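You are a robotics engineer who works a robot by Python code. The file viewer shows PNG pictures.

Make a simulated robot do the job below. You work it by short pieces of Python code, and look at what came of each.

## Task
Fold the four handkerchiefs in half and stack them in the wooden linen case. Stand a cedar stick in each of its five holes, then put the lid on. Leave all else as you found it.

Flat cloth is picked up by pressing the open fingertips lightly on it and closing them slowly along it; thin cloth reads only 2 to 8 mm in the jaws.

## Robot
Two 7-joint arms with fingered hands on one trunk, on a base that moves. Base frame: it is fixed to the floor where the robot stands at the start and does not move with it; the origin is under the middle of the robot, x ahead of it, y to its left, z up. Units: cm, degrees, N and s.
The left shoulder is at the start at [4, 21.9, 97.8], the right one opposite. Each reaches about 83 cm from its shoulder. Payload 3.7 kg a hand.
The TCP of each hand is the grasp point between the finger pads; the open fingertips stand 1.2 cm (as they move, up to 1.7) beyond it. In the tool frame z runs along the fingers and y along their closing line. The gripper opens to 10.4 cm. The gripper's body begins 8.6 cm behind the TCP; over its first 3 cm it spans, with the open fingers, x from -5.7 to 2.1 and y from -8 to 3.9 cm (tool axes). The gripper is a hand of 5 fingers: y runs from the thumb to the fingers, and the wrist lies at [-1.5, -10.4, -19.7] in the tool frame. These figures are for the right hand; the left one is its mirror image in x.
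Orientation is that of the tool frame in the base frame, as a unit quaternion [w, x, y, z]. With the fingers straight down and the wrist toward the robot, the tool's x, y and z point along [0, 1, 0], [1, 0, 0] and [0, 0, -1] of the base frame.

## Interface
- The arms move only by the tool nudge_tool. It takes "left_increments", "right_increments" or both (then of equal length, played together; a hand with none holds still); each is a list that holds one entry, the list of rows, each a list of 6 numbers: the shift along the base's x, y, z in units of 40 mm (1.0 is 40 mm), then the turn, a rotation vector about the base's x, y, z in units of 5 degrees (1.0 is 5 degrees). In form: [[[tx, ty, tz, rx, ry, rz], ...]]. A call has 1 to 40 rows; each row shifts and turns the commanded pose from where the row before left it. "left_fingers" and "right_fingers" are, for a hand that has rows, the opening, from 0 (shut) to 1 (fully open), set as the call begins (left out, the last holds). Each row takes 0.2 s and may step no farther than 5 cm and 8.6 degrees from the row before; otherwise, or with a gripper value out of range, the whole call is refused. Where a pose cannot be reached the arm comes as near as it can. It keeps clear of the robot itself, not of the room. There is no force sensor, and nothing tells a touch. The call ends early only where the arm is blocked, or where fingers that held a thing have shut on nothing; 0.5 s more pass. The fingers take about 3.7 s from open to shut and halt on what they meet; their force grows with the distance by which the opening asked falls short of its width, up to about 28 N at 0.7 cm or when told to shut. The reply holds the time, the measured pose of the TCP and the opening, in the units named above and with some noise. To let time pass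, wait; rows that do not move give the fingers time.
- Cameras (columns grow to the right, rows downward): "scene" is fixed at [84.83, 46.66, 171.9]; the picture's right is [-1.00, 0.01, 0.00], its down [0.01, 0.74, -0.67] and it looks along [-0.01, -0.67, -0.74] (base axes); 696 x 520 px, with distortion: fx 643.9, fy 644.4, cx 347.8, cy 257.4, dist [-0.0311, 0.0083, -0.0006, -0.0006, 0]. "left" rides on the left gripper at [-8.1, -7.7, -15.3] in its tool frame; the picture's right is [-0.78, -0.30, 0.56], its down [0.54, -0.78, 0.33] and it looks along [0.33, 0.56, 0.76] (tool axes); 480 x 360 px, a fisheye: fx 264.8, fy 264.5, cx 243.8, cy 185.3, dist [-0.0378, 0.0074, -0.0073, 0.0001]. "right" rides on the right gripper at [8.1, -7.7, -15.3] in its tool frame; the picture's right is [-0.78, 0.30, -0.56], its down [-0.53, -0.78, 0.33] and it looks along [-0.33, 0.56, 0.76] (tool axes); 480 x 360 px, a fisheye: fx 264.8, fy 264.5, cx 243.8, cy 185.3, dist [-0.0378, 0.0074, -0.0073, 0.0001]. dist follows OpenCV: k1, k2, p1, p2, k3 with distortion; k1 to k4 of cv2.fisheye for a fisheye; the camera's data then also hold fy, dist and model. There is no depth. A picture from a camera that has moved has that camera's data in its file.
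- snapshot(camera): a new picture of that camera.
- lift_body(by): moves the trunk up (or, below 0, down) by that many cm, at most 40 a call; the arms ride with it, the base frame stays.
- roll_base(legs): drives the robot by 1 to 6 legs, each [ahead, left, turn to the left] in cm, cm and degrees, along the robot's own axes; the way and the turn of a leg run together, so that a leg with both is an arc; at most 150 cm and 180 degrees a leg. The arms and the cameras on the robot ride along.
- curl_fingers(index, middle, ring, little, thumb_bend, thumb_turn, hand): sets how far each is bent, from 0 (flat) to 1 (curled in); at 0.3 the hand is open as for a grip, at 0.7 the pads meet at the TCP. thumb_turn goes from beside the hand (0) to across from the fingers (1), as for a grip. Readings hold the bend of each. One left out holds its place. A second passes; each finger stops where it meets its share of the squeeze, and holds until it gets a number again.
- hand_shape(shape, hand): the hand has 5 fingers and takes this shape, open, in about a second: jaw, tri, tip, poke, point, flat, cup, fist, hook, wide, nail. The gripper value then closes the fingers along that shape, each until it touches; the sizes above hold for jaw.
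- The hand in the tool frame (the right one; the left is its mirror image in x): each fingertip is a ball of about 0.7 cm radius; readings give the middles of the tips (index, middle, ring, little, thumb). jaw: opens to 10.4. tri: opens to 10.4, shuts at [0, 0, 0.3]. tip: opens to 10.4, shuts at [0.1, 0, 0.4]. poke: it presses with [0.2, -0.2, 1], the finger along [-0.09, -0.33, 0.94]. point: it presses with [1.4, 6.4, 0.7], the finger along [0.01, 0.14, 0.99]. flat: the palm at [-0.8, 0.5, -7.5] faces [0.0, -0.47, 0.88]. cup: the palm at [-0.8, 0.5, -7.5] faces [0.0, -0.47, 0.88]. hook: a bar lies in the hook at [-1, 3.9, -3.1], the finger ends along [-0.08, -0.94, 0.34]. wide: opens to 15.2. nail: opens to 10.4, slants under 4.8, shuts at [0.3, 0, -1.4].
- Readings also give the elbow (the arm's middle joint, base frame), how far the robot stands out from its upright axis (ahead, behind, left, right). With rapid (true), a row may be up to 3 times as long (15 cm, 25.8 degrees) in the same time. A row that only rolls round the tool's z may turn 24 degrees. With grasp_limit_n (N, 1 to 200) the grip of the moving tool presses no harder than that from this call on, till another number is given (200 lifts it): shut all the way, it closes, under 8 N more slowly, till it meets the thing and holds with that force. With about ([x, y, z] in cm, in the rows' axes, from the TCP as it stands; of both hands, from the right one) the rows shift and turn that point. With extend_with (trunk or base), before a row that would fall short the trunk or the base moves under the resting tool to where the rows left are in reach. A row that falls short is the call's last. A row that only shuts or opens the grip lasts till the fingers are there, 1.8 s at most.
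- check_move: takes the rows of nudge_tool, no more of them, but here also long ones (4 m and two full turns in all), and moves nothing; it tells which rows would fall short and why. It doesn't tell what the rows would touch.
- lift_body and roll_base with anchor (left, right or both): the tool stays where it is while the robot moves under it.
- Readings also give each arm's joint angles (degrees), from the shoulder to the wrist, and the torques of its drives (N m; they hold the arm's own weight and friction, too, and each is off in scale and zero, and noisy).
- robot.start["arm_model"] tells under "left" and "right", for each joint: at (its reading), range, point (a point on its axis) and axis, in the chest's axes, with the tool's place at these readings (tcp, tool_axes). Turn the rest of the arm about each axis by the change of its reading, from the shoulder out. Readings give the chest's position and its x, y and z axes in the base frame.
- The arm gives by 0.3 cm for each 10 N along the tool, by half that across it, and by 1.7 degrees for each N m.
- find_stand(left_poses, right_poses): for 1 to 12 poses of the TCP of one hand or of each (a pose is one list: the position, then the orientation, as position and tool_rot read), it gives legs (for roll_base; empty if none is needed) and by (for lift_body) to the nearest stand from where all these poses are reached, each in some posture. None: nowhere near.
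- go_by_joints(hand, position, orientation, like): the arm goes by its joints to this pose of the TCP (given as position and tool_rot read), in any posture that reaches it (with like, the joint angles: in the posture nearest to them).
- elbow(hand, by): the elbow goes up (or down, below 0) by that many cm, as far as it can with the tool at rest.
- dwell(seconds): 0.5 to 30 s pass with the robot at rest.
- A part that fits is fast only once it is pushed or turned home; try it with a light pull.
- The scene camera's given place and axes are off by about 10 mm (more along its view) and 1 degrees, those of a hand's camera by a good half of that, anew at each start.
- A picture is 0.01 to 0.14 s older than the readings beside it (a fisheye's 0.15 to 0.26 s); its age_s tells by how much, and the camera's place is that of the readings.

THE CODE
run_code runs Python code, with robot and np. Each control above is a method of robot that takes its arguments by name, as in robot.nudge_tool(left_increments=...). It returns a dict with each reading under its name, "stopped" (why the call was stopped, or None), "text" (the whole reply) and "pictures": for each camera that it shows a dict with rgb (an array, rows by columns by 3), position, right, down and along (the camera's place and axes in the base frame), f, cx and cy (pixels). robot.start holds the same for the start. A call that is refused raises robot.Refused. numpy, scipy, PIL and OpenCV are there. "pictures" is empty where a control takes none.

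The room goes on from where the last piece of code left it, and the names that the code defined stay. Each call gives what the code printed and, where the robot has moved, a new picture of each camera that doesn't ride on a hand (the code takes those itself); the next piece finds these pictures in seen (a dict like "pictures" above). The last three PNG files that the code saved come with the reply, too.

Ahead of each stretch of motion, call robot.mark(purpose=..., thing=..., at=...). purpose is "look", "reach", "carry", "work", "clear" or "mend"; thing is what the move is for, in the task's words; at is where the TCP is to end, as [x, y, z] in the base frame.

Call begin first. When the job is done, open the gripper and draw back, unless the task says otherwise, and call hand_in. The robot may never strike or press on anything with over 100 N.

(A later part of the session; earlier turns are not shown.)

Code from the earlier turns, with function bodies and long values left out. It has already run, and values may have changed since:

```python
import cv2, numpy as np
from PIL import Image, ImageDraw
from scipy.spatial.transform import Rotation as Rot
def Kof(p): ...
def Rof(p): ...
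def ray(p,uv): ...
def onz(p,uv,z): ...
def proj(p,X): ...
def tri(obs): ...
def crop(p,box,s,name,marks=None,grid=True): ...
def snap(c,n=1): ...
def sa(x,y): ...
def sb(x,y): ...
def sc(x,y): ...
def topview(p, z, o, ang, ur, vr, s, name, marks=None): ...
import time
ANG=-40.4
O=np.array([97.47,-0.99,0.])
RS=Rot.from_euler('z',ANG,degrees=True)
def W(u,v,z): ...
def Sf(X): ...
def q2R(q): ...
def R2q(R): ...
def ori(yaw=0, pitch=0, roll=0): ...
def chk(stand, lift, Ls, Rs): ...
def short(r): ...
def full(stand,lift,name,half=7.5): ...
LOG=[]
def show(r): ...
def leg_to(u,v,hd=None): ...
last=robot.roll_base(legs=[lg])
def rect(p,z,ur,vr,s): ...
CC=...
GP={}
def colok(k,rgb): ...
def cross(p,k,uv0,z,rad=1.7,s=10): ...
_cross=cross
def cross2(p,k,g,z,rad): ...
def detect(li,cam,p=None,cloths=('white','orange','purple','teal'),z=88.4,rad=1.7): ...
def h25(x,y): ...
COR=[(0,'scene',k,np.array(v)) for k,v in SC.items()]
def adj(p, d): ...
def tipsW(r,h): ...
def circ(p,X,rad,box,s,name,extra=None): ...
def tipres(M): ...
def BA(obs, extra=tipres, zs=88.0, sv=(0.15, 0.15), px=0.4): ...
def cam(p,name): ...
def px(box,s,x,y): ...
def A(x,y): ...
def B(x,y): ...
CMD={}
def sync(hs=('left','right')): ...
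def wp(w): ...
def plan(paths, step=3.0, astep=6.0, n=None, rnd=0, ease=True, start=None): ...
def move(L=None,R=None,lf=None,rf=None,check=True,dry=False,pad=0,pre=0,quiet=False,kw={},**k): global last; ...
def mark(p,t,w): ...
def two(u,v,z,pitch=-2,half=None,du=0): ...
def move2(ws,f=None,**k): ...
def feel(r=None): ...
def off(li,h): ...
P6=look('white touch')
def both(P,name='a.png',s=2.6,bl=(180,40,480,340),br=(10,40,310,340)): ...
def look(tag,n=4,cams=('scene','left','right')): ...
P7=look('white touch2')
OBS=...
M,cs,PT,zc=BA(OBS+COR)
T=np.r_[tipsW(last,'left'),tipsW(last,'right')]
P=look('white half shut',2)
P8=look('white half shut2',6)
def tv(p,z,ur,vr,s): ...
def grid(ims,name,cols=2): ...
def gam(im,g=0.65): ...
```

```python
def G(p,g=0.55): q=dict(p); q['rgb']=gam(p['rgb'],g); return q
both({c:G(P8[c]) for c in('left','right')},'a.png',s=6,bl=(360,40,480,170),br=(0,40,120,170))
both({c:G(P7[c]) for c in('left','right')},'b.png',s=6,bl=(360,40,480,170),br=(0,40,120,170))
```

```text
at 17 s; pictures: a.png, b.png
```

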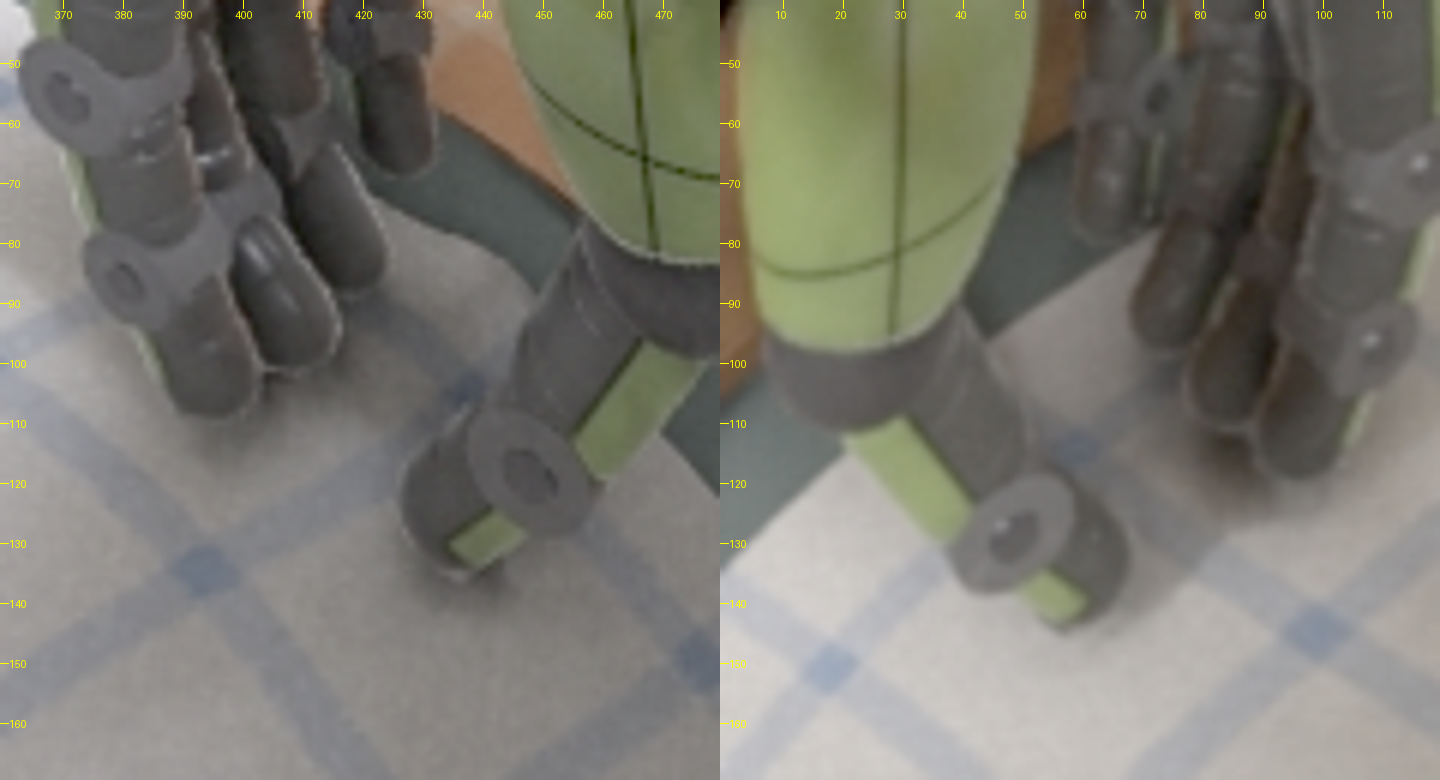

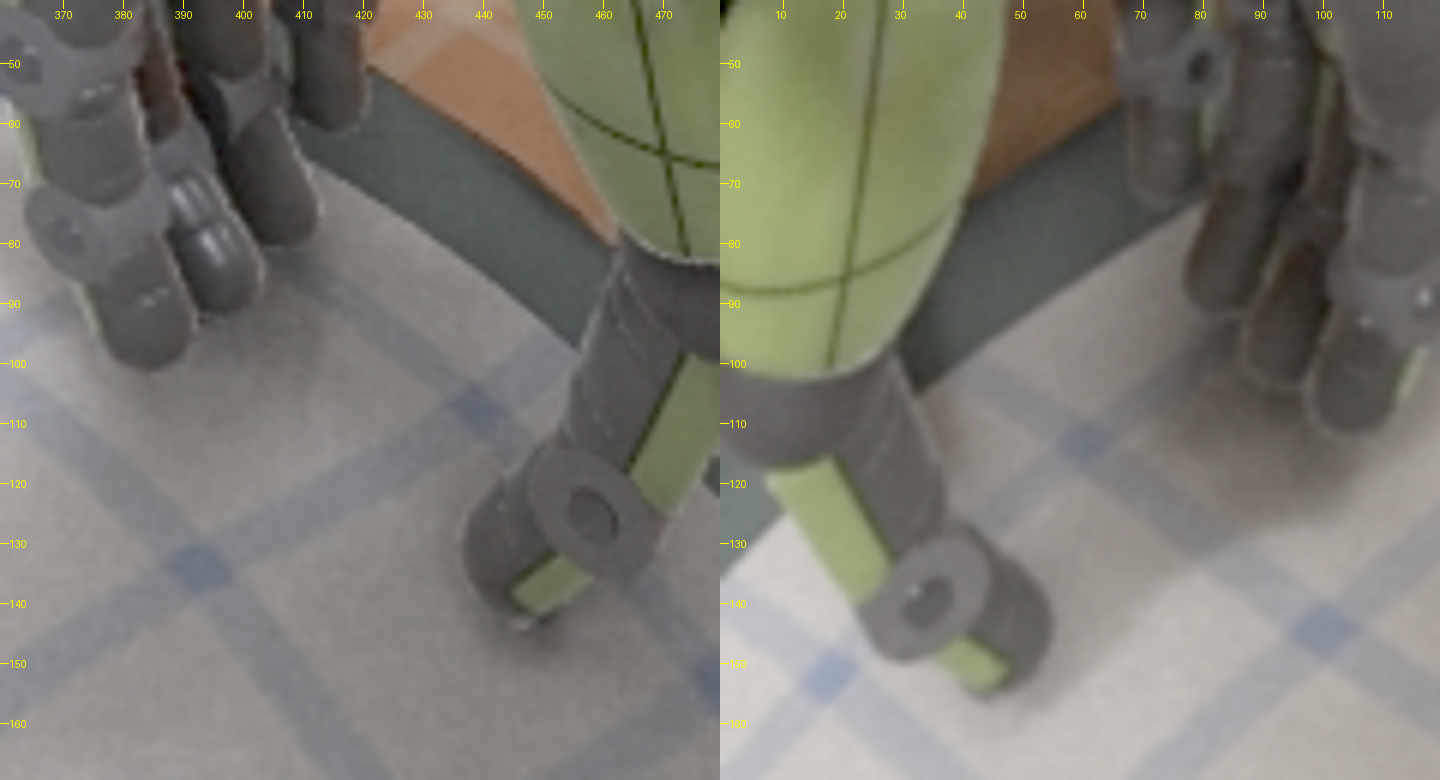

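```python
cl_,cr_=cs[(7,'left')],cs[(7,'right')]
r7=LOG[7][1]
def intool(r,h,X): return q2R(r[h+'_tool_rot']).inv().apply(np.array(X)-r[h+'_position'])
for nm,h,a,b in [('R index','right',(383.5,94),(247,197.5)),('R middle','right',(396.5,85),(264,207)),('R ring','right',(406,73.5),(282,215.5)),
                 ('L index','left',(241,196),(104.5,105)),('L middle','left',(224,207),(94,97))]:
    X,e=tri([(cl_,a),(cr_,b)]); print(nm,Sf(X),e,'tool',intool(r7,h,X))
def hitplane(p,uv,r,h,x):
    o=intool(r,h,p['position']);d=q2R(r[h+'_tool_rot']).inv().apply(ray(p,uv)[0]);t=(x-o[0])/d[0];X=np.array(p['position'])+t*ray(p,uv)[0];return o+t*d,Sf(X)
for x in(0,0.3): print('R thumb tip',hitplane(cl_,(446,144.3),r7,'right',x),'L thumb tip',hitplane(cr_,(46,155.5),r7,'left',-x))
print('cloth z',zc)
# force estimate from the joint torques
def FK(h,q,r=None):
    m=robot.start['arm_model'][h];pts=np.array(m['point']);ax=np.array(m['axis']);tcp=np.array(m['tcp']);Rt=np.array(m['tool_axes']).T
    pts=pts.copy();ax=ax/np.linalg.norm(ax,axis=1,keepdims=True)
    for i in range(7):
        R=Rot.from_rotvec(ax[i]*np.radians(q[i]-m['at'][i]))
        for j in range(i+1,7): pts[j]=pts[i]+R.apply(pts[j]-pts[i]);ax[j]=R.apply(ax[j])
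        tcp=pts[i]+R.apply(tcp-pts[i]);Rt=R.as_matrix()@Rt
    return pts,ax,tcp,Rt
for h,t0,t1 in(('left',[13.3,1.06,5.23,1.61,-.78,.04,-.02],[11.58,.61,4.37,1.33,-.5,.12,-.03]),('right',[8.31,1.44,5.57,1.08,-.53,-.04,.27],[6.81,.86,3.93,-.22,-.33,-.06,.01])):
    pts,ax,tcp,Rt=FK(h,r7[h+'_joint angles'])
    for nm,y in(('thumb',-3),('fingers',3)):
        X=tcp+Rt@[0,y,1];print(h,nm,np.array([-np.cross(ax[i],(X-pts[i])/100)[2] for i in range(7)])*5)
    print(np.array(t1)-t0)
```

```text
R index [ 20.55 -59.94  87.99] [0.04, 0.04] tool [0.46 3.14 0.55]
R middle [ 20.55 -61.49  88.06] [0.01, 0.01] tool [-1.06  2.99  0.24]
R ring [ 20.89 -63.2   88.06] [0.04, 0.04] tool [-2.77  3.15 -0.03]
L index [ 20.04 -46.34  88.43] [0.0, 0.0] tool [-0.75  2.6   0.06]
L middle [ 20.45 -44.67  87.95] [0.01, 0.01] tool [1.01 2.81 0.3 ]
R thumb tip (array([ 0.  , -3.03,  1.25]), array([ 14.47, -60.92,  87.01])) L thumb tip (array([ 0.  , -3.41,  1.05]), array([ 14.18, -45.14,  87.11]))
R thumb tip (array([ 0.3 , -3.11,  0.94]), array([ 14.35, -60.68,  87.36])) L thumb tip (array([-0.3 , -3.48,  0.72]), array([ 14.07, -45.37,  87.48]))
cloth z 87.02494322859533
left thumb [-1.9   0.12 -1.79 -0.35  0.35 -0.19 -0.1 ]
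left fingers [-2.2   0.12 -2.   -0.31  0.64 -0.19 -0.06]
[-1.72 -0.45 -0.86 -0.28  0.28  0.08 -0.01]
right thumb [-1.89  0.11 -1.76 -0.43  0.33  0.23 -0.1 ]
right fingers [-2.18  0.12 -2.   -0.4   0.61  0.26 -0.06]
[-1.5  -0.58 -1.64 -1.3   0.2  -0.02 -0.26]
at 17 s; pictures: none, as the robot has not moved
```

```python
mark('mend','white handkerchief',(18.0,-45.4,87.9))
move2([(17.9,-53.1,89.1,0)],n=2,quiet=True)
move2([(18.0,-53.1,89.0,2)],f=0.5,n=5,pad=1); feel(); free=last
move2([(18.0,-53.1,87.85,2)],n=3,pad=1); feel()
def force(r,r0):
    for h in('left','right'):
        pts,ax,tcp,Rt=FK(h,r[h+'_joint angles']);d=np.array(r[h+'_joint torques'])-r0[h+'_joint torques']
        J=np.array([-np.cross(ax[i],(tcp-pts[i])/100)[2] for i in range(7)]);Jm=np.array([-np.cross(ax[i],Rt[:,1]/100)[2] for i in range(7)])
        w=1/np.array([.5,.6,.5,.6,.05,.08,.12]);s=np.linalg.lstsq(np.c_[J,Jm]*w[:,None],d*w,rcond=None)[0]
        print(h,'dtq',d,'F',s[0].round(1),'at y',(s[1]/s[0]).round(1))
force(last,free)
P9=look('white touch3',4)
both({c:G(P9[c]) for c in('left','right')},'a.png',s=6,bl=(360,40,480,170),br=(0,40,120,170))
grid([gam(tv(cam(P9[c],c),87.0,(3,32),(-68,-38),24)) for c in('left','right')],'b.png')
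```

```text
stopped None t 19.1 base [43.05, -22.22, -39.3] baseS [-27.68 -51.44] chest z 117.68
  left [ 17.94 -45.32  88.91] ypr [-5.94  2.01 -8.71] w 5.05 q [83.7, 36.3, -100.9, 117.5, 43.3, -66.4, 89.7]
  right [ 18.05 -60.8   88.94] ypr [6.06 2.07 8.87] w 5.17 q [81.3, 45.6, -98.3, 120.8, -136.8, 64.8, -94.9]
  left err [-0.06  0.08 -0.09] tipz [88.46 88.31 88.38 89.38 88.7 ] bend [0.5, 0.5, 0.5, 0.5, 0.5, 1.0] tq [14.17, 0.68, 5.37, 1.31, -0.62, 0.04, -0.03]
  right err [ 0.05  0.   -0.06] tipz [88.56 88.2  88.4  89.25 88.79] bend [0.5, 0.5, 0.5, 0.5, 0.5, 1.0] tq [8.88, 0.19, 5.31, -0.13, -0.45, -0.03, 0.09]
stopped None t 20.3 base [43.05, -22.22, -39.3] baseS [-27.68 -51.44] chest z 117.69
  left [ 18.09 -45.42  88.33] ypr [-5.87  1.1  -8.58] w 5.17 q [82.5, 35.9, -101.2, 116.8, 41.2, -66.0, 90.2]
  right [ 18.22 -60.81  88.38] ypr [5.98 1.1  8.75] w 5.17 q [80.2, 45.4, -98.6, 120.1, -139.0, 64.2, -94.5]
  left err [ 0.09 -0.02  0.48] tipz [87.93 87.8  87.92 88.86 88.07] bend [0.5, 0.52, 0.51, 0.5, 0.5, 1.0] tq [9.61, 0.06, 2.23, 1.38, 0.51, -0.01, -0.02]
  right err [ 0.22 -0.01  0.53] tipz [88.06 87.83 87.91 88.76 88.18] bend [0.5, 0.52, 0.51, 0.5, 0.5, 1.0] tq [5.31, -0.41, 1.92, -0.4, 0.43, 0.16, 0.12]
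left dtq [-4.56 -0.62 -3.14  0.07  1.13 -0.05  0.01] F 6.6 at y 9.1
right dtq [-3.57 -0.6  -3.39 -0.27  0.88  0.19  0.03] F 6.4 at y 6.0
at 20 s; pictures: scene, a.png, b.png
```

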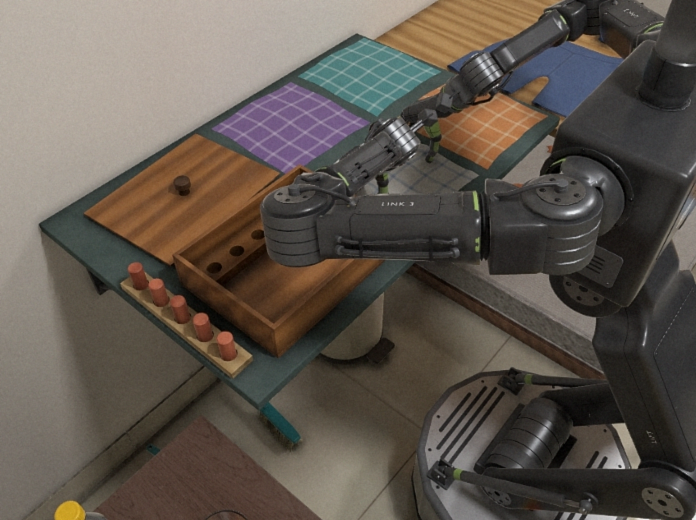

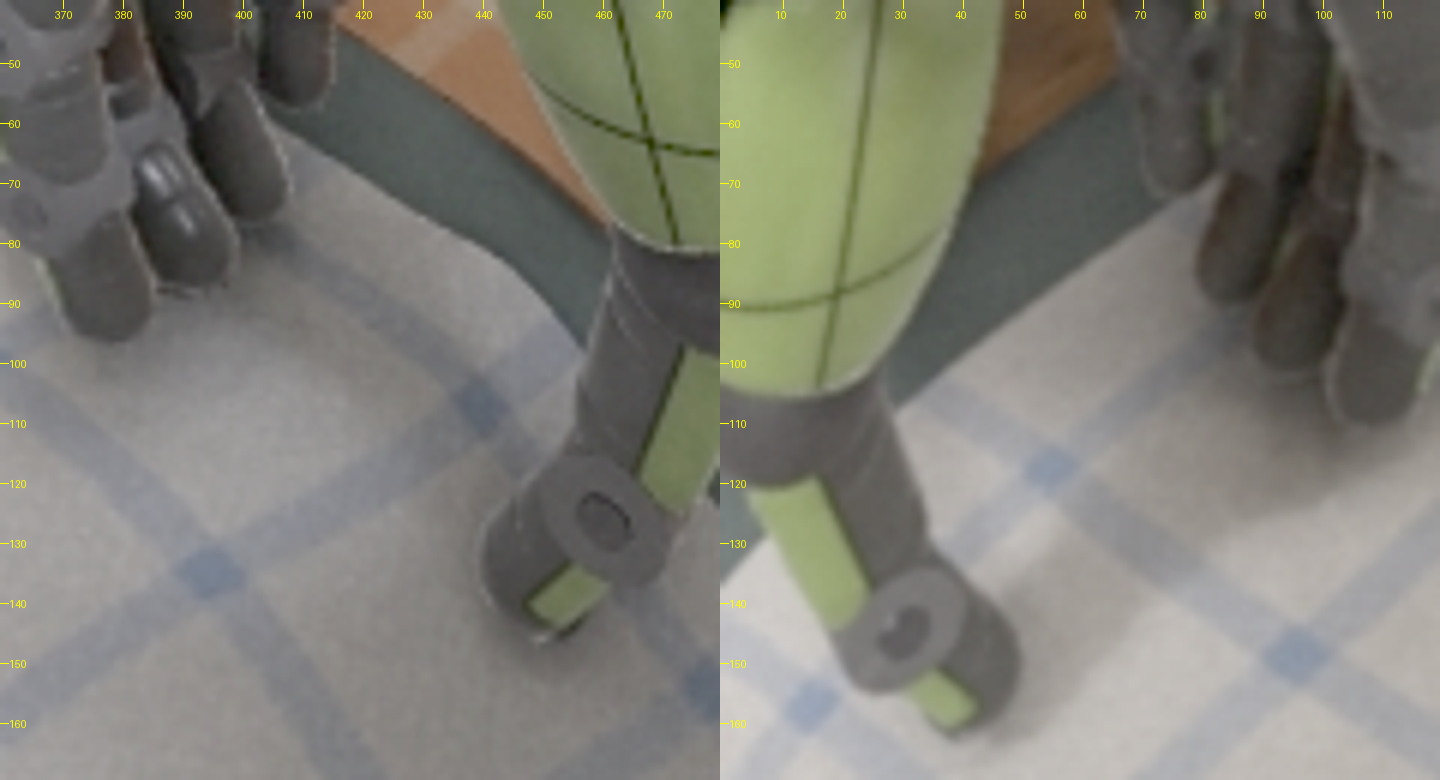

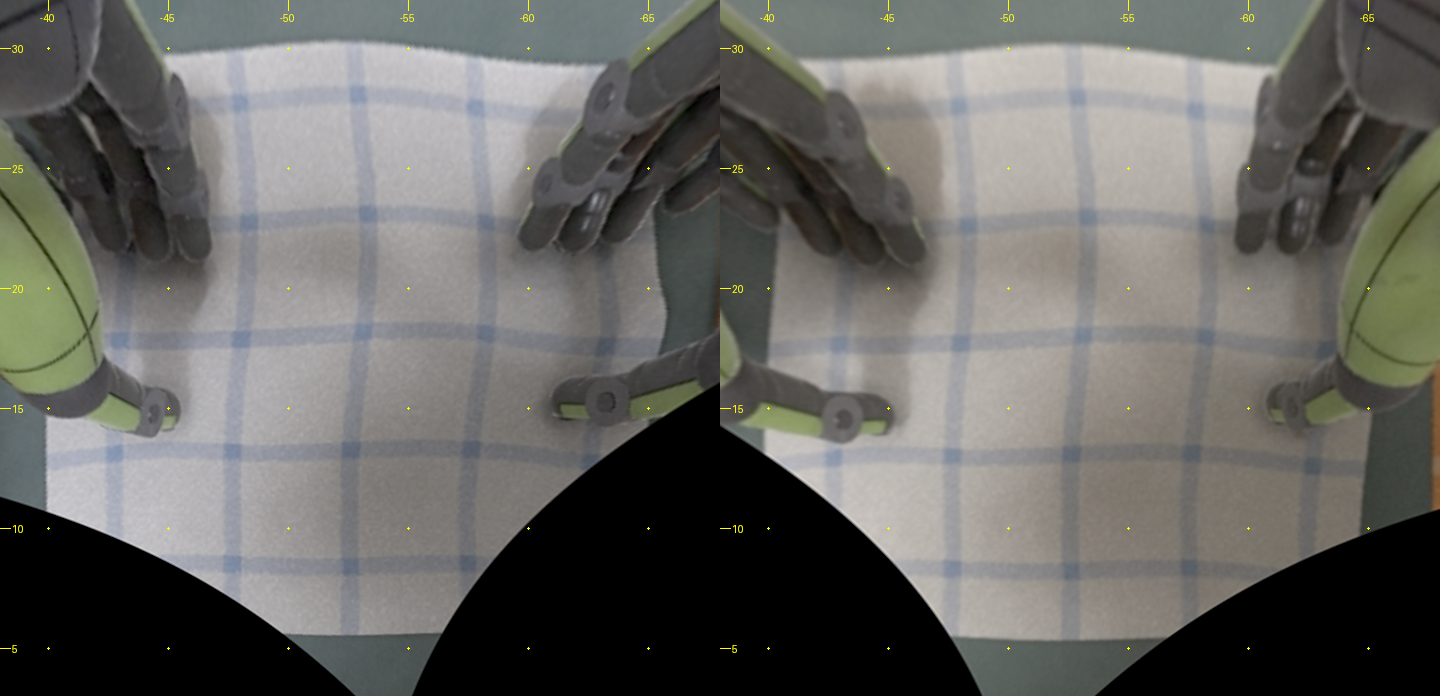

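```python
move2([(17.9,-53.1,87.8,-0.6)],n=2,pad=1); feel(); force(last,free)
P10=look('white touch4',4)
both({c:G(P10[c]) for c in('left','right')},'a.png',s=6,bl=(360,40,480,170),br=(0,40,120,170))
```

```text
stopped None t 21.4 base [43.05, -22.22, -39.3] baseS [-27.68 -51.44] chest z 117.67
  left [ 17.92 -45.39  88.31] ypr [-6.13 -1.63 -8.93] w 5.09 q [81.4, 36.7, -101.4, 118.6, 36.4, -66.2, 92.2]
  right [ 18.02 -60.84  88.38] ypr [ 5.86 -1.68  9.1 ] w 5.13 q [78.8, 46.3, -98.7, 122.1, -144.0, 64.3, -92.1]
  left err [0.02 0.01 0.51] tipz [88.07 87.76 87.94 88.98 87.89] bend [0.5, 0.51, 0.5, 0.5, 0.5, 1.0] tq [9.32, 1.08, 2.42, 1.27, 0.44, 0.09, 0.03]
  right err [ 0.12 -0.04  0.58] tipz [88.22 87.93 88.05 88.9  88.01] bend [0.5, 0.5, 0.5, 0.5, 0.5, 1.0] tq [5.24, -0.36, 1.91, -0.59, 0.38, 0.08, 0.15]
left dtq [-4.85  0.4  -2.95 -0.04  1.06  0.05  0.06] F 6.6 at y 7.0
right dtq [-3.64 -0.55 -3.4  -0.46  0.83  0.11  0.06] F 6.5 at y 4.0
at 21 s; pictures: scene, a.png
```

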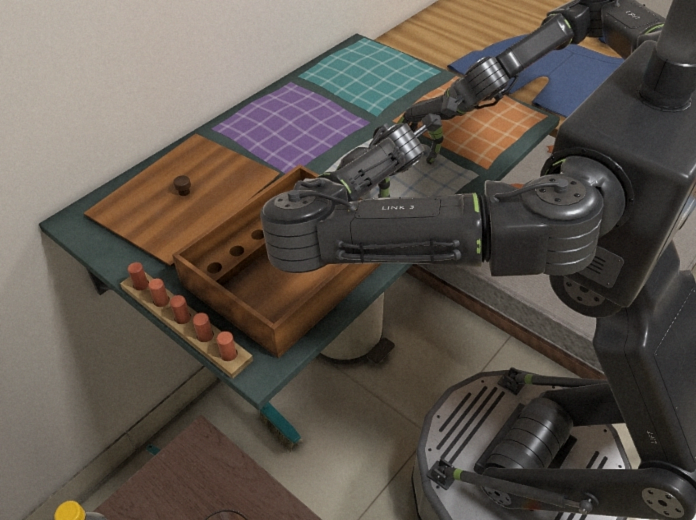

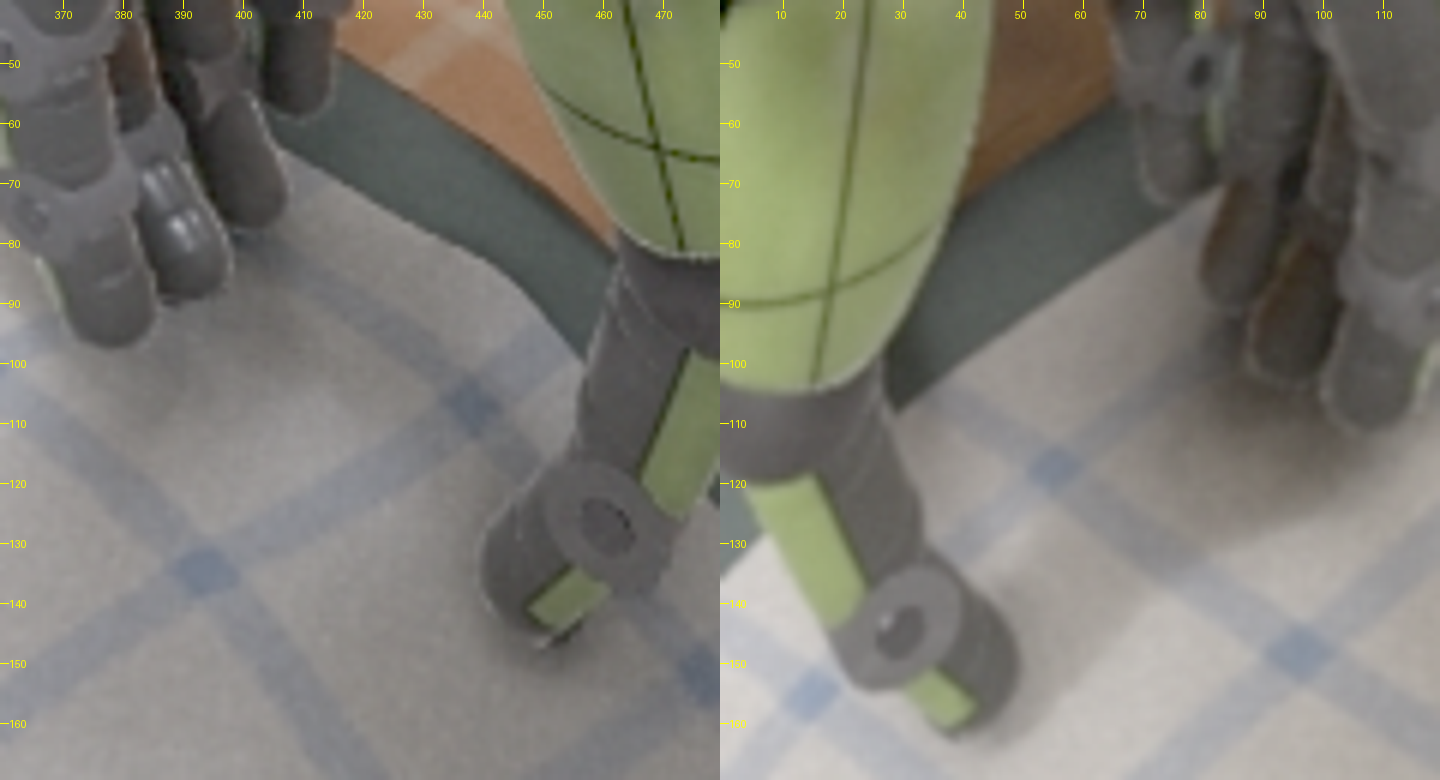

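```python
mark('work','fold the white handkerchief',(17.9,-45.4,87.8))
move2([(17.9,-53.1,87.8,-1.0)],f=0.25,n=5); feel()
P11=look('white half2',4)
both({c:G(P11[c]) for c in('left','right')},'a.png')
grid([gam(tv(cam(P11[c],c),87.0,(3,32),(-68,-38),24)) for c in('left','right')],'b.png')
```

```text
stopped stopped in row 2 (left hand): the held thing left the tool; the commanded pose is now the measured one t 23.0 base [43.04, -22.21, -39.3] baseS [-27.7  -51.44] chest z 117.66
  left [ 18.11 -45.48  88.26] ypr [-6.55 -1.45 -8.83] w 2.74 q [81.5, 36.6, -101.3, 118.6, 36.7, -66.2, 91.7]
  right [ 18.24 -60.89  88.35] ypr [ 6.29 -1.64  8.48] w 2.58 q [79.1, 46.1, -98.8, 122.1, -143.8, 64.6, -92.7]
clock: 23.0
left_position: [81.79, -47.36, 88.26]
left_tool_rot: [0.04, 0.928, 0.365, -0.067]
left_grip_width: 2.74
left_shape: jaw
left_bend: [0.6, 0.6, 0.62, 0.6, 0.6, 1.0]
left_fingertips: [[-0.59, 2.01, 0.39], [1.11, 1.98, 0.3], [2.84, 1.88, -0.01], [4.18, 2.14, -1.15], [0.02, -2.08, 0.29]]
left_joint angles: [81.5, 36.6, -101.3, 118.6, 36.7, -66.2, 91.7]
left_joint torques: [12.71, 1.91, 5.33, 1.37, -0.61, 0.04, -0.01]
left_elbow: [91.61, -11.19, 113.4]
right_position: [71.9, -59.18, 88.35]
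right_tool_rot: [-0.022, 0.88, 0.468, 0.072]
right_grip_width: 2.58
right_shape: jaw
right_bend: [0.61, 0.61, 0.61, 0.6, 0.6, 1.0]
right_fingertips: [[0.61, 2.05, 0.37], [-1.04, 1.89, 0.28], [-2.73, 1.87, -0.07], [-4.31, 2.18, -1.22], [0.01, -1.95, 0.23]]
right_joint angles: [79.1, 46.1, -98.8, 122.1, -143.8, 64.6, -92.7]
right_joint torques: [8.12, 1.34, 5.04, -0.33, -0.27, -0.11, 0.16]
right_elbow: [36.38, -72.8, 113.0]
left joints allow a turn about the tool's z of: [50.0, -110.0]
right joints allow a turn about the tool's z of: [300.0, -40.0]
trunk travel left (down, up): [-41.4, 5.7]
robot x, y, heading: [43.04, -22.21, -39.3]
stands out: [52.0, 33.0, 46.0, 50.0]
chest position: [43.44, -22.38, 117.66]
chest axes: [[0.7715, -0.6363, -0.0019], [0.6363, 0.7715, 0.0003], [0.0013, -0.0015, 1.0]]
stopped in row 2 (left hand): the held thing left the tool; the commanded pose is now the measured one
  left err [0. 0. 0.] tipz [88.02 87.84 87.88 88.81 87.92] bend [0.6, 0.6, 0.62, 0.6, 0.6, 1.0] tq [12.71, 1.91, 5.33, 1.37, -0.61, 0.04, -0.01]
  right err [0. 0. 0.] tipz [88.13 87.97 88.07 88.98 88.07] bend [0.61, 0.61, 0.61, 0.6, 0.6, 1.0] tq [8.12, 1.34, 5.04, -0.33, -0.27, -0.11, 0.16]
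at 23 s; pictures: scene, a.png, b.png
```

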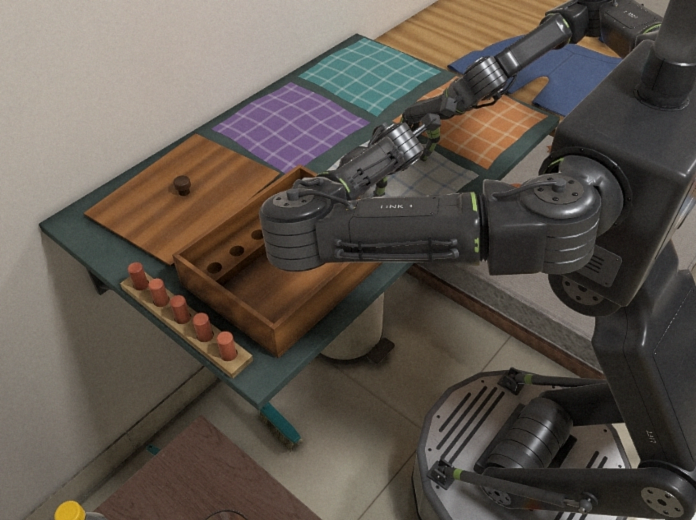

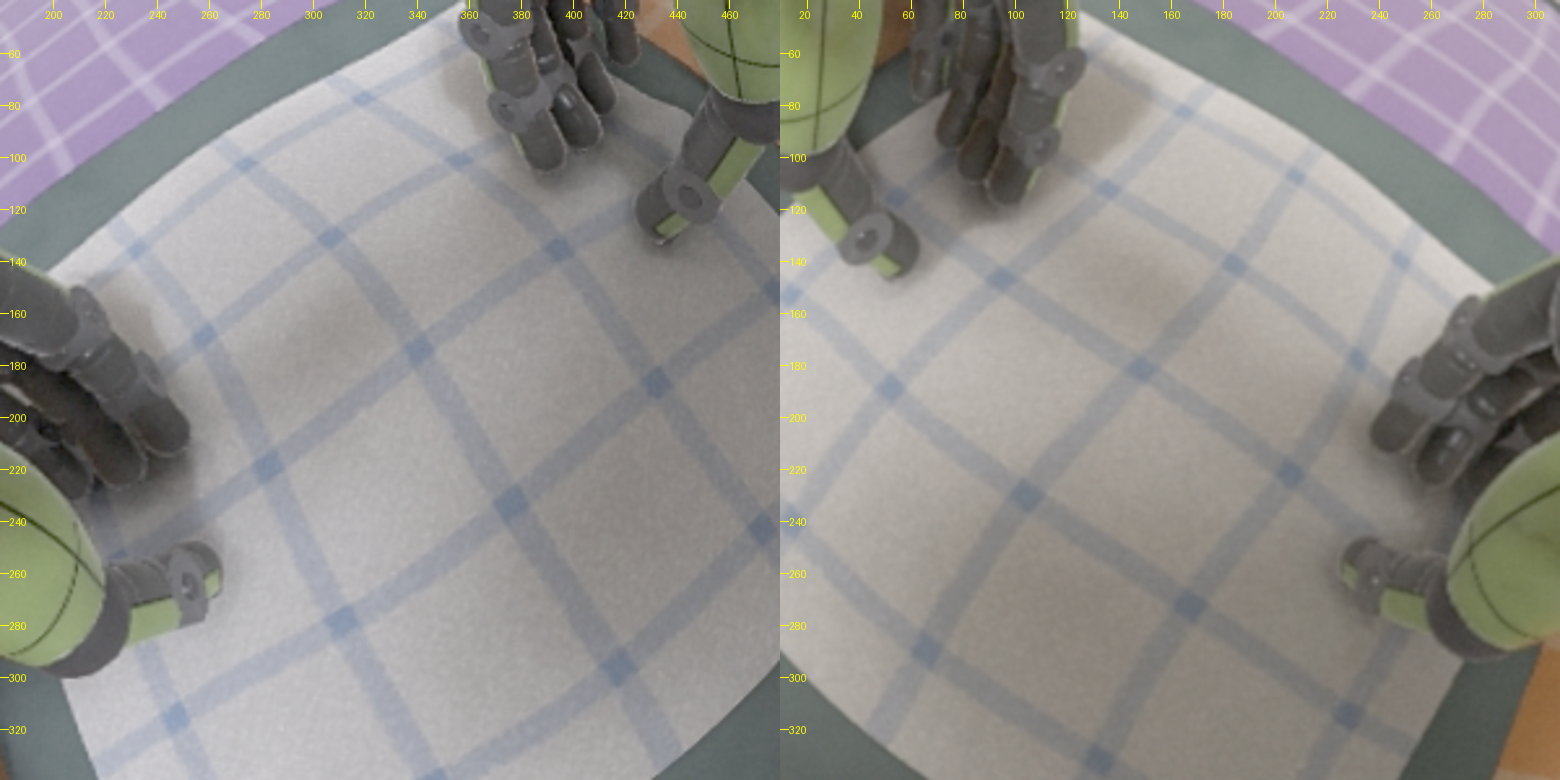

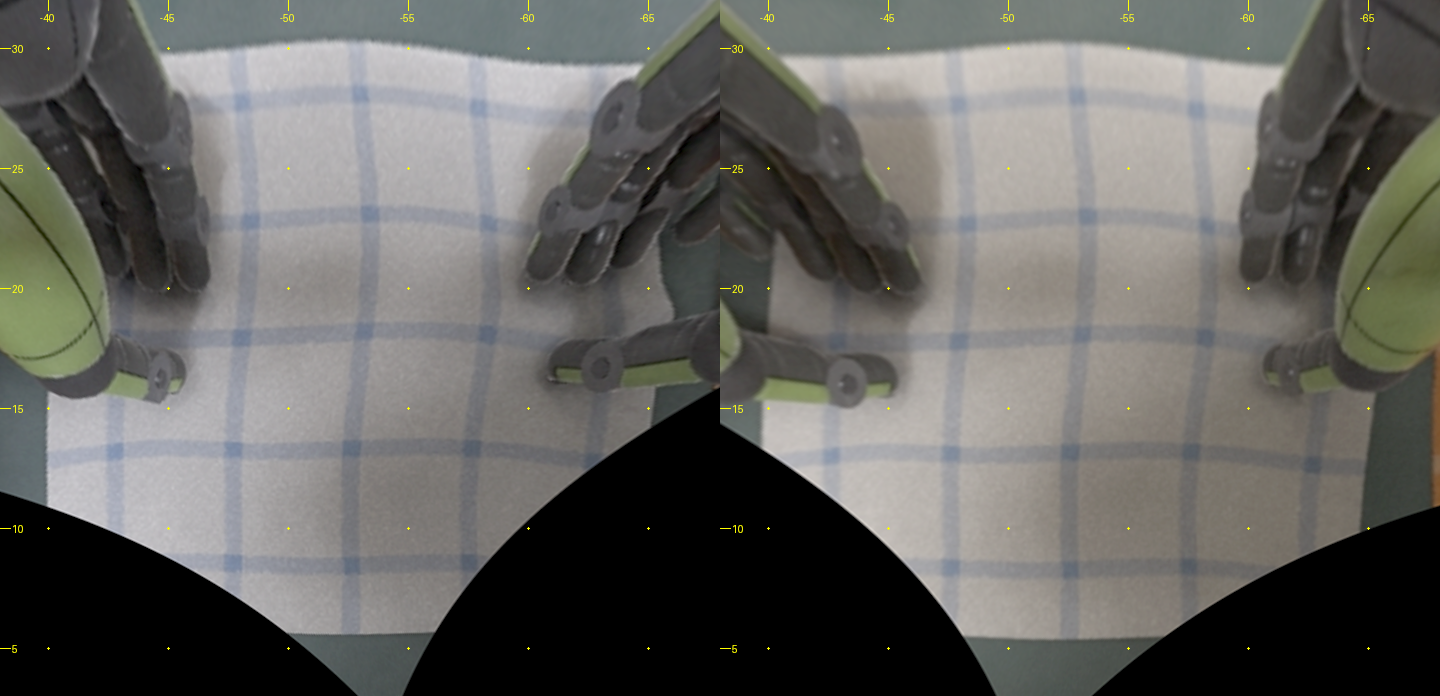

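```python
def nudge(dl=None,dr=None,lf=None,rf=None,n=1,pad=0,**kw):
    # small shifts (du,dv,dz) in shelf axes from the commanded pose
    g=lambda h,d:None if d is None else [(CMD[h][0]+RS.apply(d),CMD[h][1])]
    return move(L=g('left',dl),R=g('right',dr),lf=lf,rf=rf,n=n,pad=pad,ease=False,kw=kw,check=False)
def move(L=None,R=None,lf=None,rf=None,check=True,dry=False,pad=0,pre=0,quiet=False,kw={},**k):
    global last
    paths={h:w for h,w in(('left',L),('right',R)) if w is not None}
    rows,end=plan(paths,**k)
    a={h+'_increments':[[[0.]*6]*pre+r+[[0.]*6]*pad] for h,r in rows.items()}
    if check or dry:
        c=robot.check_move(**a)
        if dry or 'every row is in reach' not in c['text']:
            print('CHECK',len(next(iter(rows.values()))),short(c))
            if dry: return
            raise RuntimeError('not in reach')
    if lf is not None: a['left_fingers']=float(lf)
    if rf is not None: a['right_fingers']=float(rf)
    last=robot.nudge_tool(**a,**kw); CMD.update(end)
    if not quiet or last['stopped']: show(last)
    if last['stopped']: sync(paths.keys())
    return last
nudge((0,0,-0.05),(0,0,-0.08),lf=0,rf=0,n=1,pad=6,grasp_limit_n=5); feel()
P12=look('white shut',4)
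both({c:G(P12[c]) for c in('left','right')},'a.png')
grid([gam(tv(cam(P12[c],c),87.0,(3,32),(-68,-38),24)) for c in('left','right')],'b.png')
```

```text
stopped None t 27.2 base [43.06, -22.22, -39.3] baseS [-27.68 -51.43] chest z 117.67
  left [ 18.17 -45.49  88.3 ] ypr [-6.39 -1.55 -8.88] w 0.0 q [81.5, 36.7, -101.3, 118.6, 36.6, -66.1, 91.8]
  right [ 18.36 -60.87  88.35] ypr [ 6.27 -1.85  8.63] w 0.0 q [79.0, 46.1, -98.8, 122.0, -144.0, 64.5, -92.6]
  left err [ 0.06 -0.02  0.09] tipz [87.96 87.82 87.89 88.93 87.84] bend [0.7, 0.71, 0.72, 0.72, 0.7, 1.0] tq [11.97, 1.14, 4.02, 1.85, -0.14, -0.13, -0.06]
  right err [0.12 0.01 0.08] tipz [88.05 87.96 87.89 88.86 88.01] bend [0.69, 0.65, 0.71, 0.71, 0.7, 1.0] tq [7.32, 0.61, 4.02, 0.35, -0.04, 0.08, 0.13]
at 27 s; pictures: scene, a.png, b.png
```

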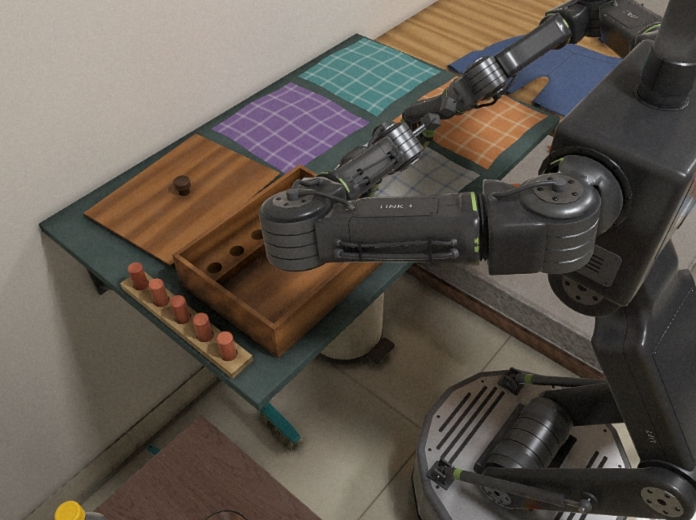

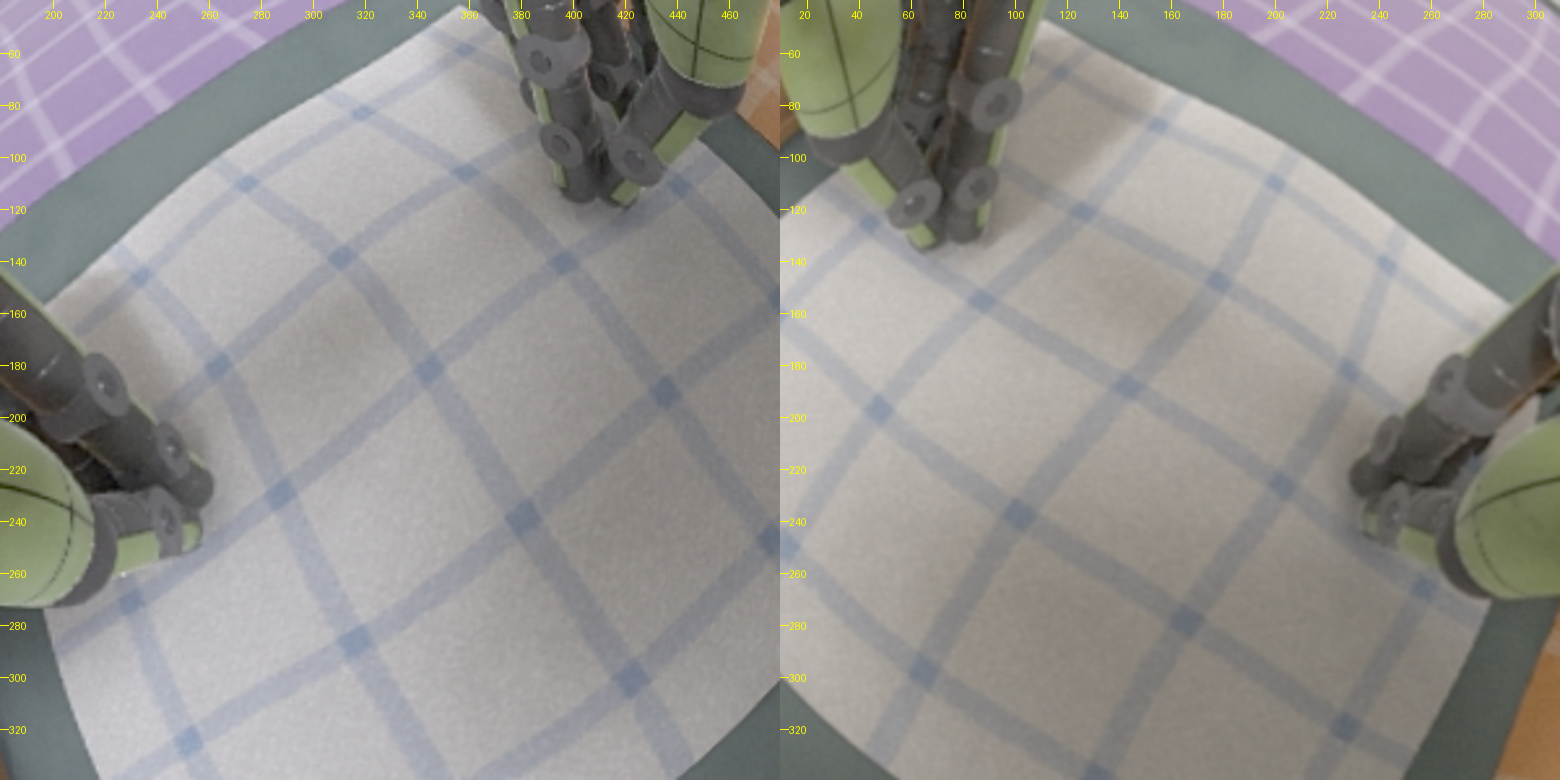

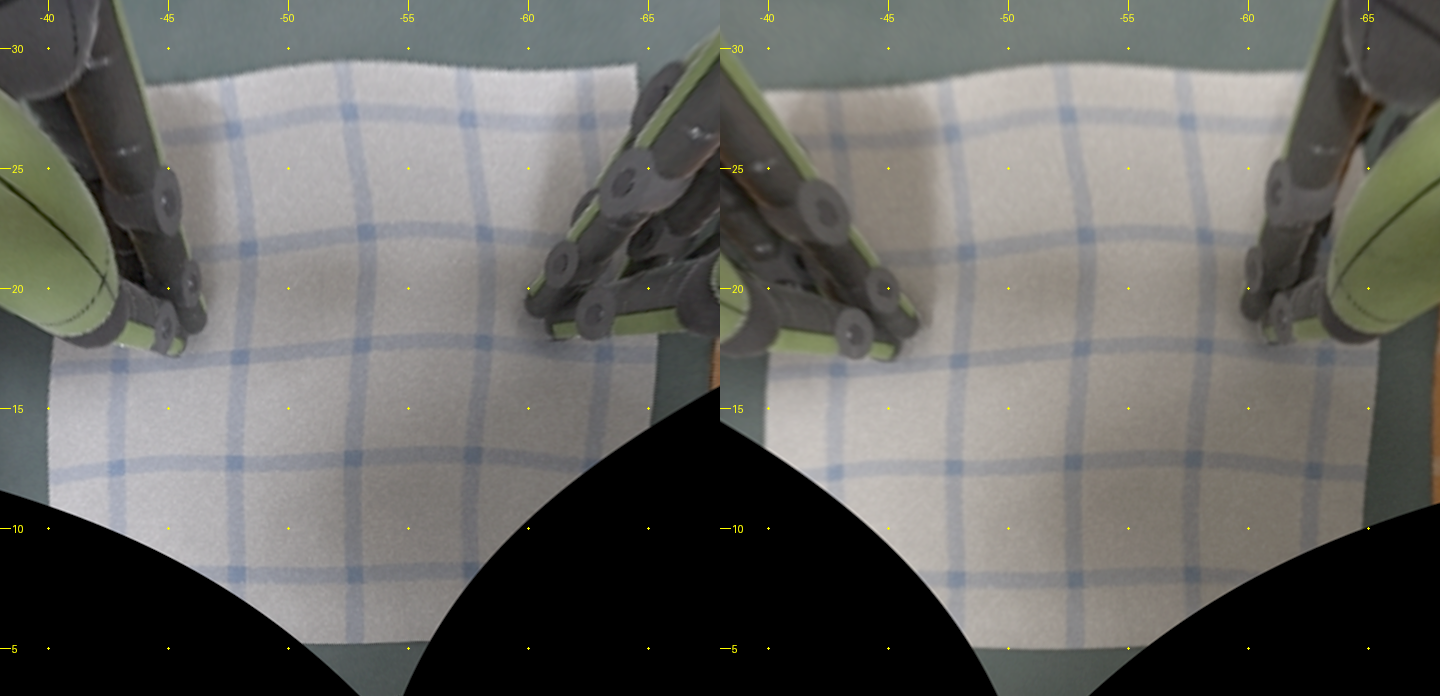

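```python
def raw_cross(p,k,g,z,rad=1.5):
    uv=proj(p,W(g[0],g[1],z))[0];h,w=p['rgb'].shape[:2]
    if not(5<uv[0]<w-5 and 5<uv[1]<h-5): return None
    try:
        with np.errstate(all='ignore'): return _cross(p,k,g,z,rad)
    except ValueError: return None
def percam(li_ref,h):
    a=cam(LOG[li_ref][2][h],h);b=cs[(li_ref,h)];R=Rof(a)
    return np.r_[R.T@(b['position']-a['position']),np.degrees(Rot.from_matrix(R.T@Rof(b)).as_rotvec())]
D7={h:percam(7,h) for h in('left','right')}
def cam2(p,h): return adj(cam(p,h),D7[h])
def field(P,k='white',guess=(0,0)):
    out=np.full((5,5,3),np.nan)
    ps={h:cam2(P[h],h) for h in('left','right')}
    for i in range(5):
        for j in range(5):
            g=Sf(PT[(k,i,j)]);r={h:raw_cross(ps[h],k,g[:2]+guess,zc) for h in ps}
            if all(r.values()): out[i,j]=Sf(tri([(ps[h],r[h][0]) for h in ps])[0])-g
            elif any(r.values()): out[i,j,:2]=[x for x in r.values() if x][0][1]-g[:2]
    return out
for nm,P in(('P7',P7),('P8',P8),('P9',P9),('P10',P10),('P11',P11),('P12',P12)):
    F=field(P);print(nm,'du | dz')
    for i in range(4,-1,-1): print(F[i,:,0],F[i,:,2])
```

```text
P7 du | dz
[  nan -0.01  0.02  0.03   nan] [  nan  0.01 -0.01 -0.03   nan]
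[  nan -0.01  0.01  0.02   nan] [  nan  0.01 -0.01 -0.02   nan]
[  nan -0.    0.01   nan   nan] [  nan -0.   -0.01   nan   nan]
[nan -0. nan nan nan] [ nan 0.01  nan  nan  nan]
[nan nan nan nan nan] [nan nan nan nan nan]
P8 du | dz
[  nan -0.28 -0.25 -0.22   nan] [ nan 0.24 0.23 0.21  nan]
[  nan -0.22 -0.18 -0.14   nan] [ nan 0.3  0.23 0.21  nan]
[  nan -0.09 -0.02   nan   nan] [ nan 0.25 0.22  nan  nan]
[0.19 0.21  nan  nan  nan] [ nan 0.26  nan  nan  nan]
[nan nan nan nan nan] [nan nan nan nan nan]
P9 du | dz
[ nan 0.03 0.02 0.06  nan] [  nan -0.07 -0.04 -0.07   nan]
[ nan 0.07 0.09  nan  nan] [  nan -0.07 -0.05   nan   nan]
[0.   0.18 0.21  nan  nan] [  nan -0.1  -0.03   nan   nan]
[ nan 0.32  nan  nan  nan] [  nan -0.06   nan   nan   nan]
[nan nan nan nan nan] [nan nan nan nan nan]
P10 du | dz
[  nan -0.04 -0.02 -0.03   nan] [  nan -0.01 -0.01  0.01   nan]
[  nan -0.02  0.01  0.08   nan] [ nan 0.01 0.02  nan  nan]
[ nan 0.12 0.15  nan  nan] [ nan 0.   0.06  nan  nan]
[ nan 0.28 0.32  nan  nan] [ nan 0.03  nan  nan  nan]
[nan nan nan nan nan] [nan nan nan nan nan]
P11 du | dz
[  nan -0.18 -0.24 -0.19   nan] [ nan 0.18 0.24 0.18  nan]
[  nan -0.09 -0.1  -0.1    nan] [ nan 0.2  0.2  0.22  nan]
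[ nan 0.12 0.12  nan  nan] [ nan 0.17 0.21  nan  nan]
[0.33 0.35  nan  nan  nan] [nan 0.2 nan nan nan]
[nan nan nan nan nan] [nan nan nan nan nan]
P12 du | dz
[  nan -1.16 -0.83 -0.46 -0.15] [  nan  0.    0.07 -0.02   nan]
[  nan -1.13 -0.7  -0.34   nan] [  nan  0.04 -0.03 -0.04   nan]
[  nan -0.6  -0.34   nan   nan] [  nan -0.02 -0.01   nan   nan]
[  nan -0.18   nan   nan   nan] [ nan 0.01  nan  nan  nan]
[nan nan nan nan nan] [nan nan nan nan nan]
at 27 s; pictures: none, as the robot has not moved
```

```python
nudge((0,0,1.5),(0,0,1.5),n=3); feel(); free=last
P13=look('white lift1',4)
both({c:G(P13[c]) for c in('left','right')},'a.png')
grid([gam(tv(cam(P13[c],c),87.0,(3,32),(-68,-38),24)) for c in('left','right')],'b.png')
F=field(P13)
for i in range(4,-1,-1): print(F[i,:,0],F[i,:,2])
```

```text
stopped None t 28.3 base [43.05, -22.22, -39.3] baseS [-27.68 -51.44] chest z 117.67
  left [ 18.03 -45.44  89.63] ypr [-6.4  -1.4  -8.94] w 0.0 q [82.9, 37.1, -100.2, 119.7, 38.9, -67.2, 91.0]
  right [ 18.24 -60.85  89.63] ypr [ 6.14 -1.48  8.69] w 0.0 q [80.6, 46.5, -97.9, 123.0, -141.5, 65.6, -93.3]
  left err [-0.08  0.03 -0.08] tipz [89.33 89.08 89.25 90.31 89.21] bend [0.7, 0.71, 0.71, 0.71, 0.7, 1.0] tq [13.31, 1.37, 5.41, 1.25, -0.75, 0.1, -0.04]
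  right err [-0.    0.04 -0.14] tipz [89.33 89.21 89.16 90.13 89.29] bend [0.68, 0.65, 0.71, 0.71, 0.7, 1.0] tq [9.25, 0.98, 5.67, 0.37, -0.49, -0.08, 0.13]
[  nan -1.11 -0.78 -0.45 -0.16] [  nan -0.02 -0.02 -0.02   nan]
[  nan -0.98 -0.61 -0.29   nan] [  nan  0.   -0.02 -0.03   nan]
[  nan -0.53 -0.32 -0.08   nan] [  nan -0.04 -0.     nan   nan]
[-0.36 -0.18   nan   nan   nan] [  nan -0.01   nan   nan   nan]
[ nan  nan 0.21  nan  nan] [nan nan nan nan nan]
at 31 s; pictures: scene, a.png, b.png
```

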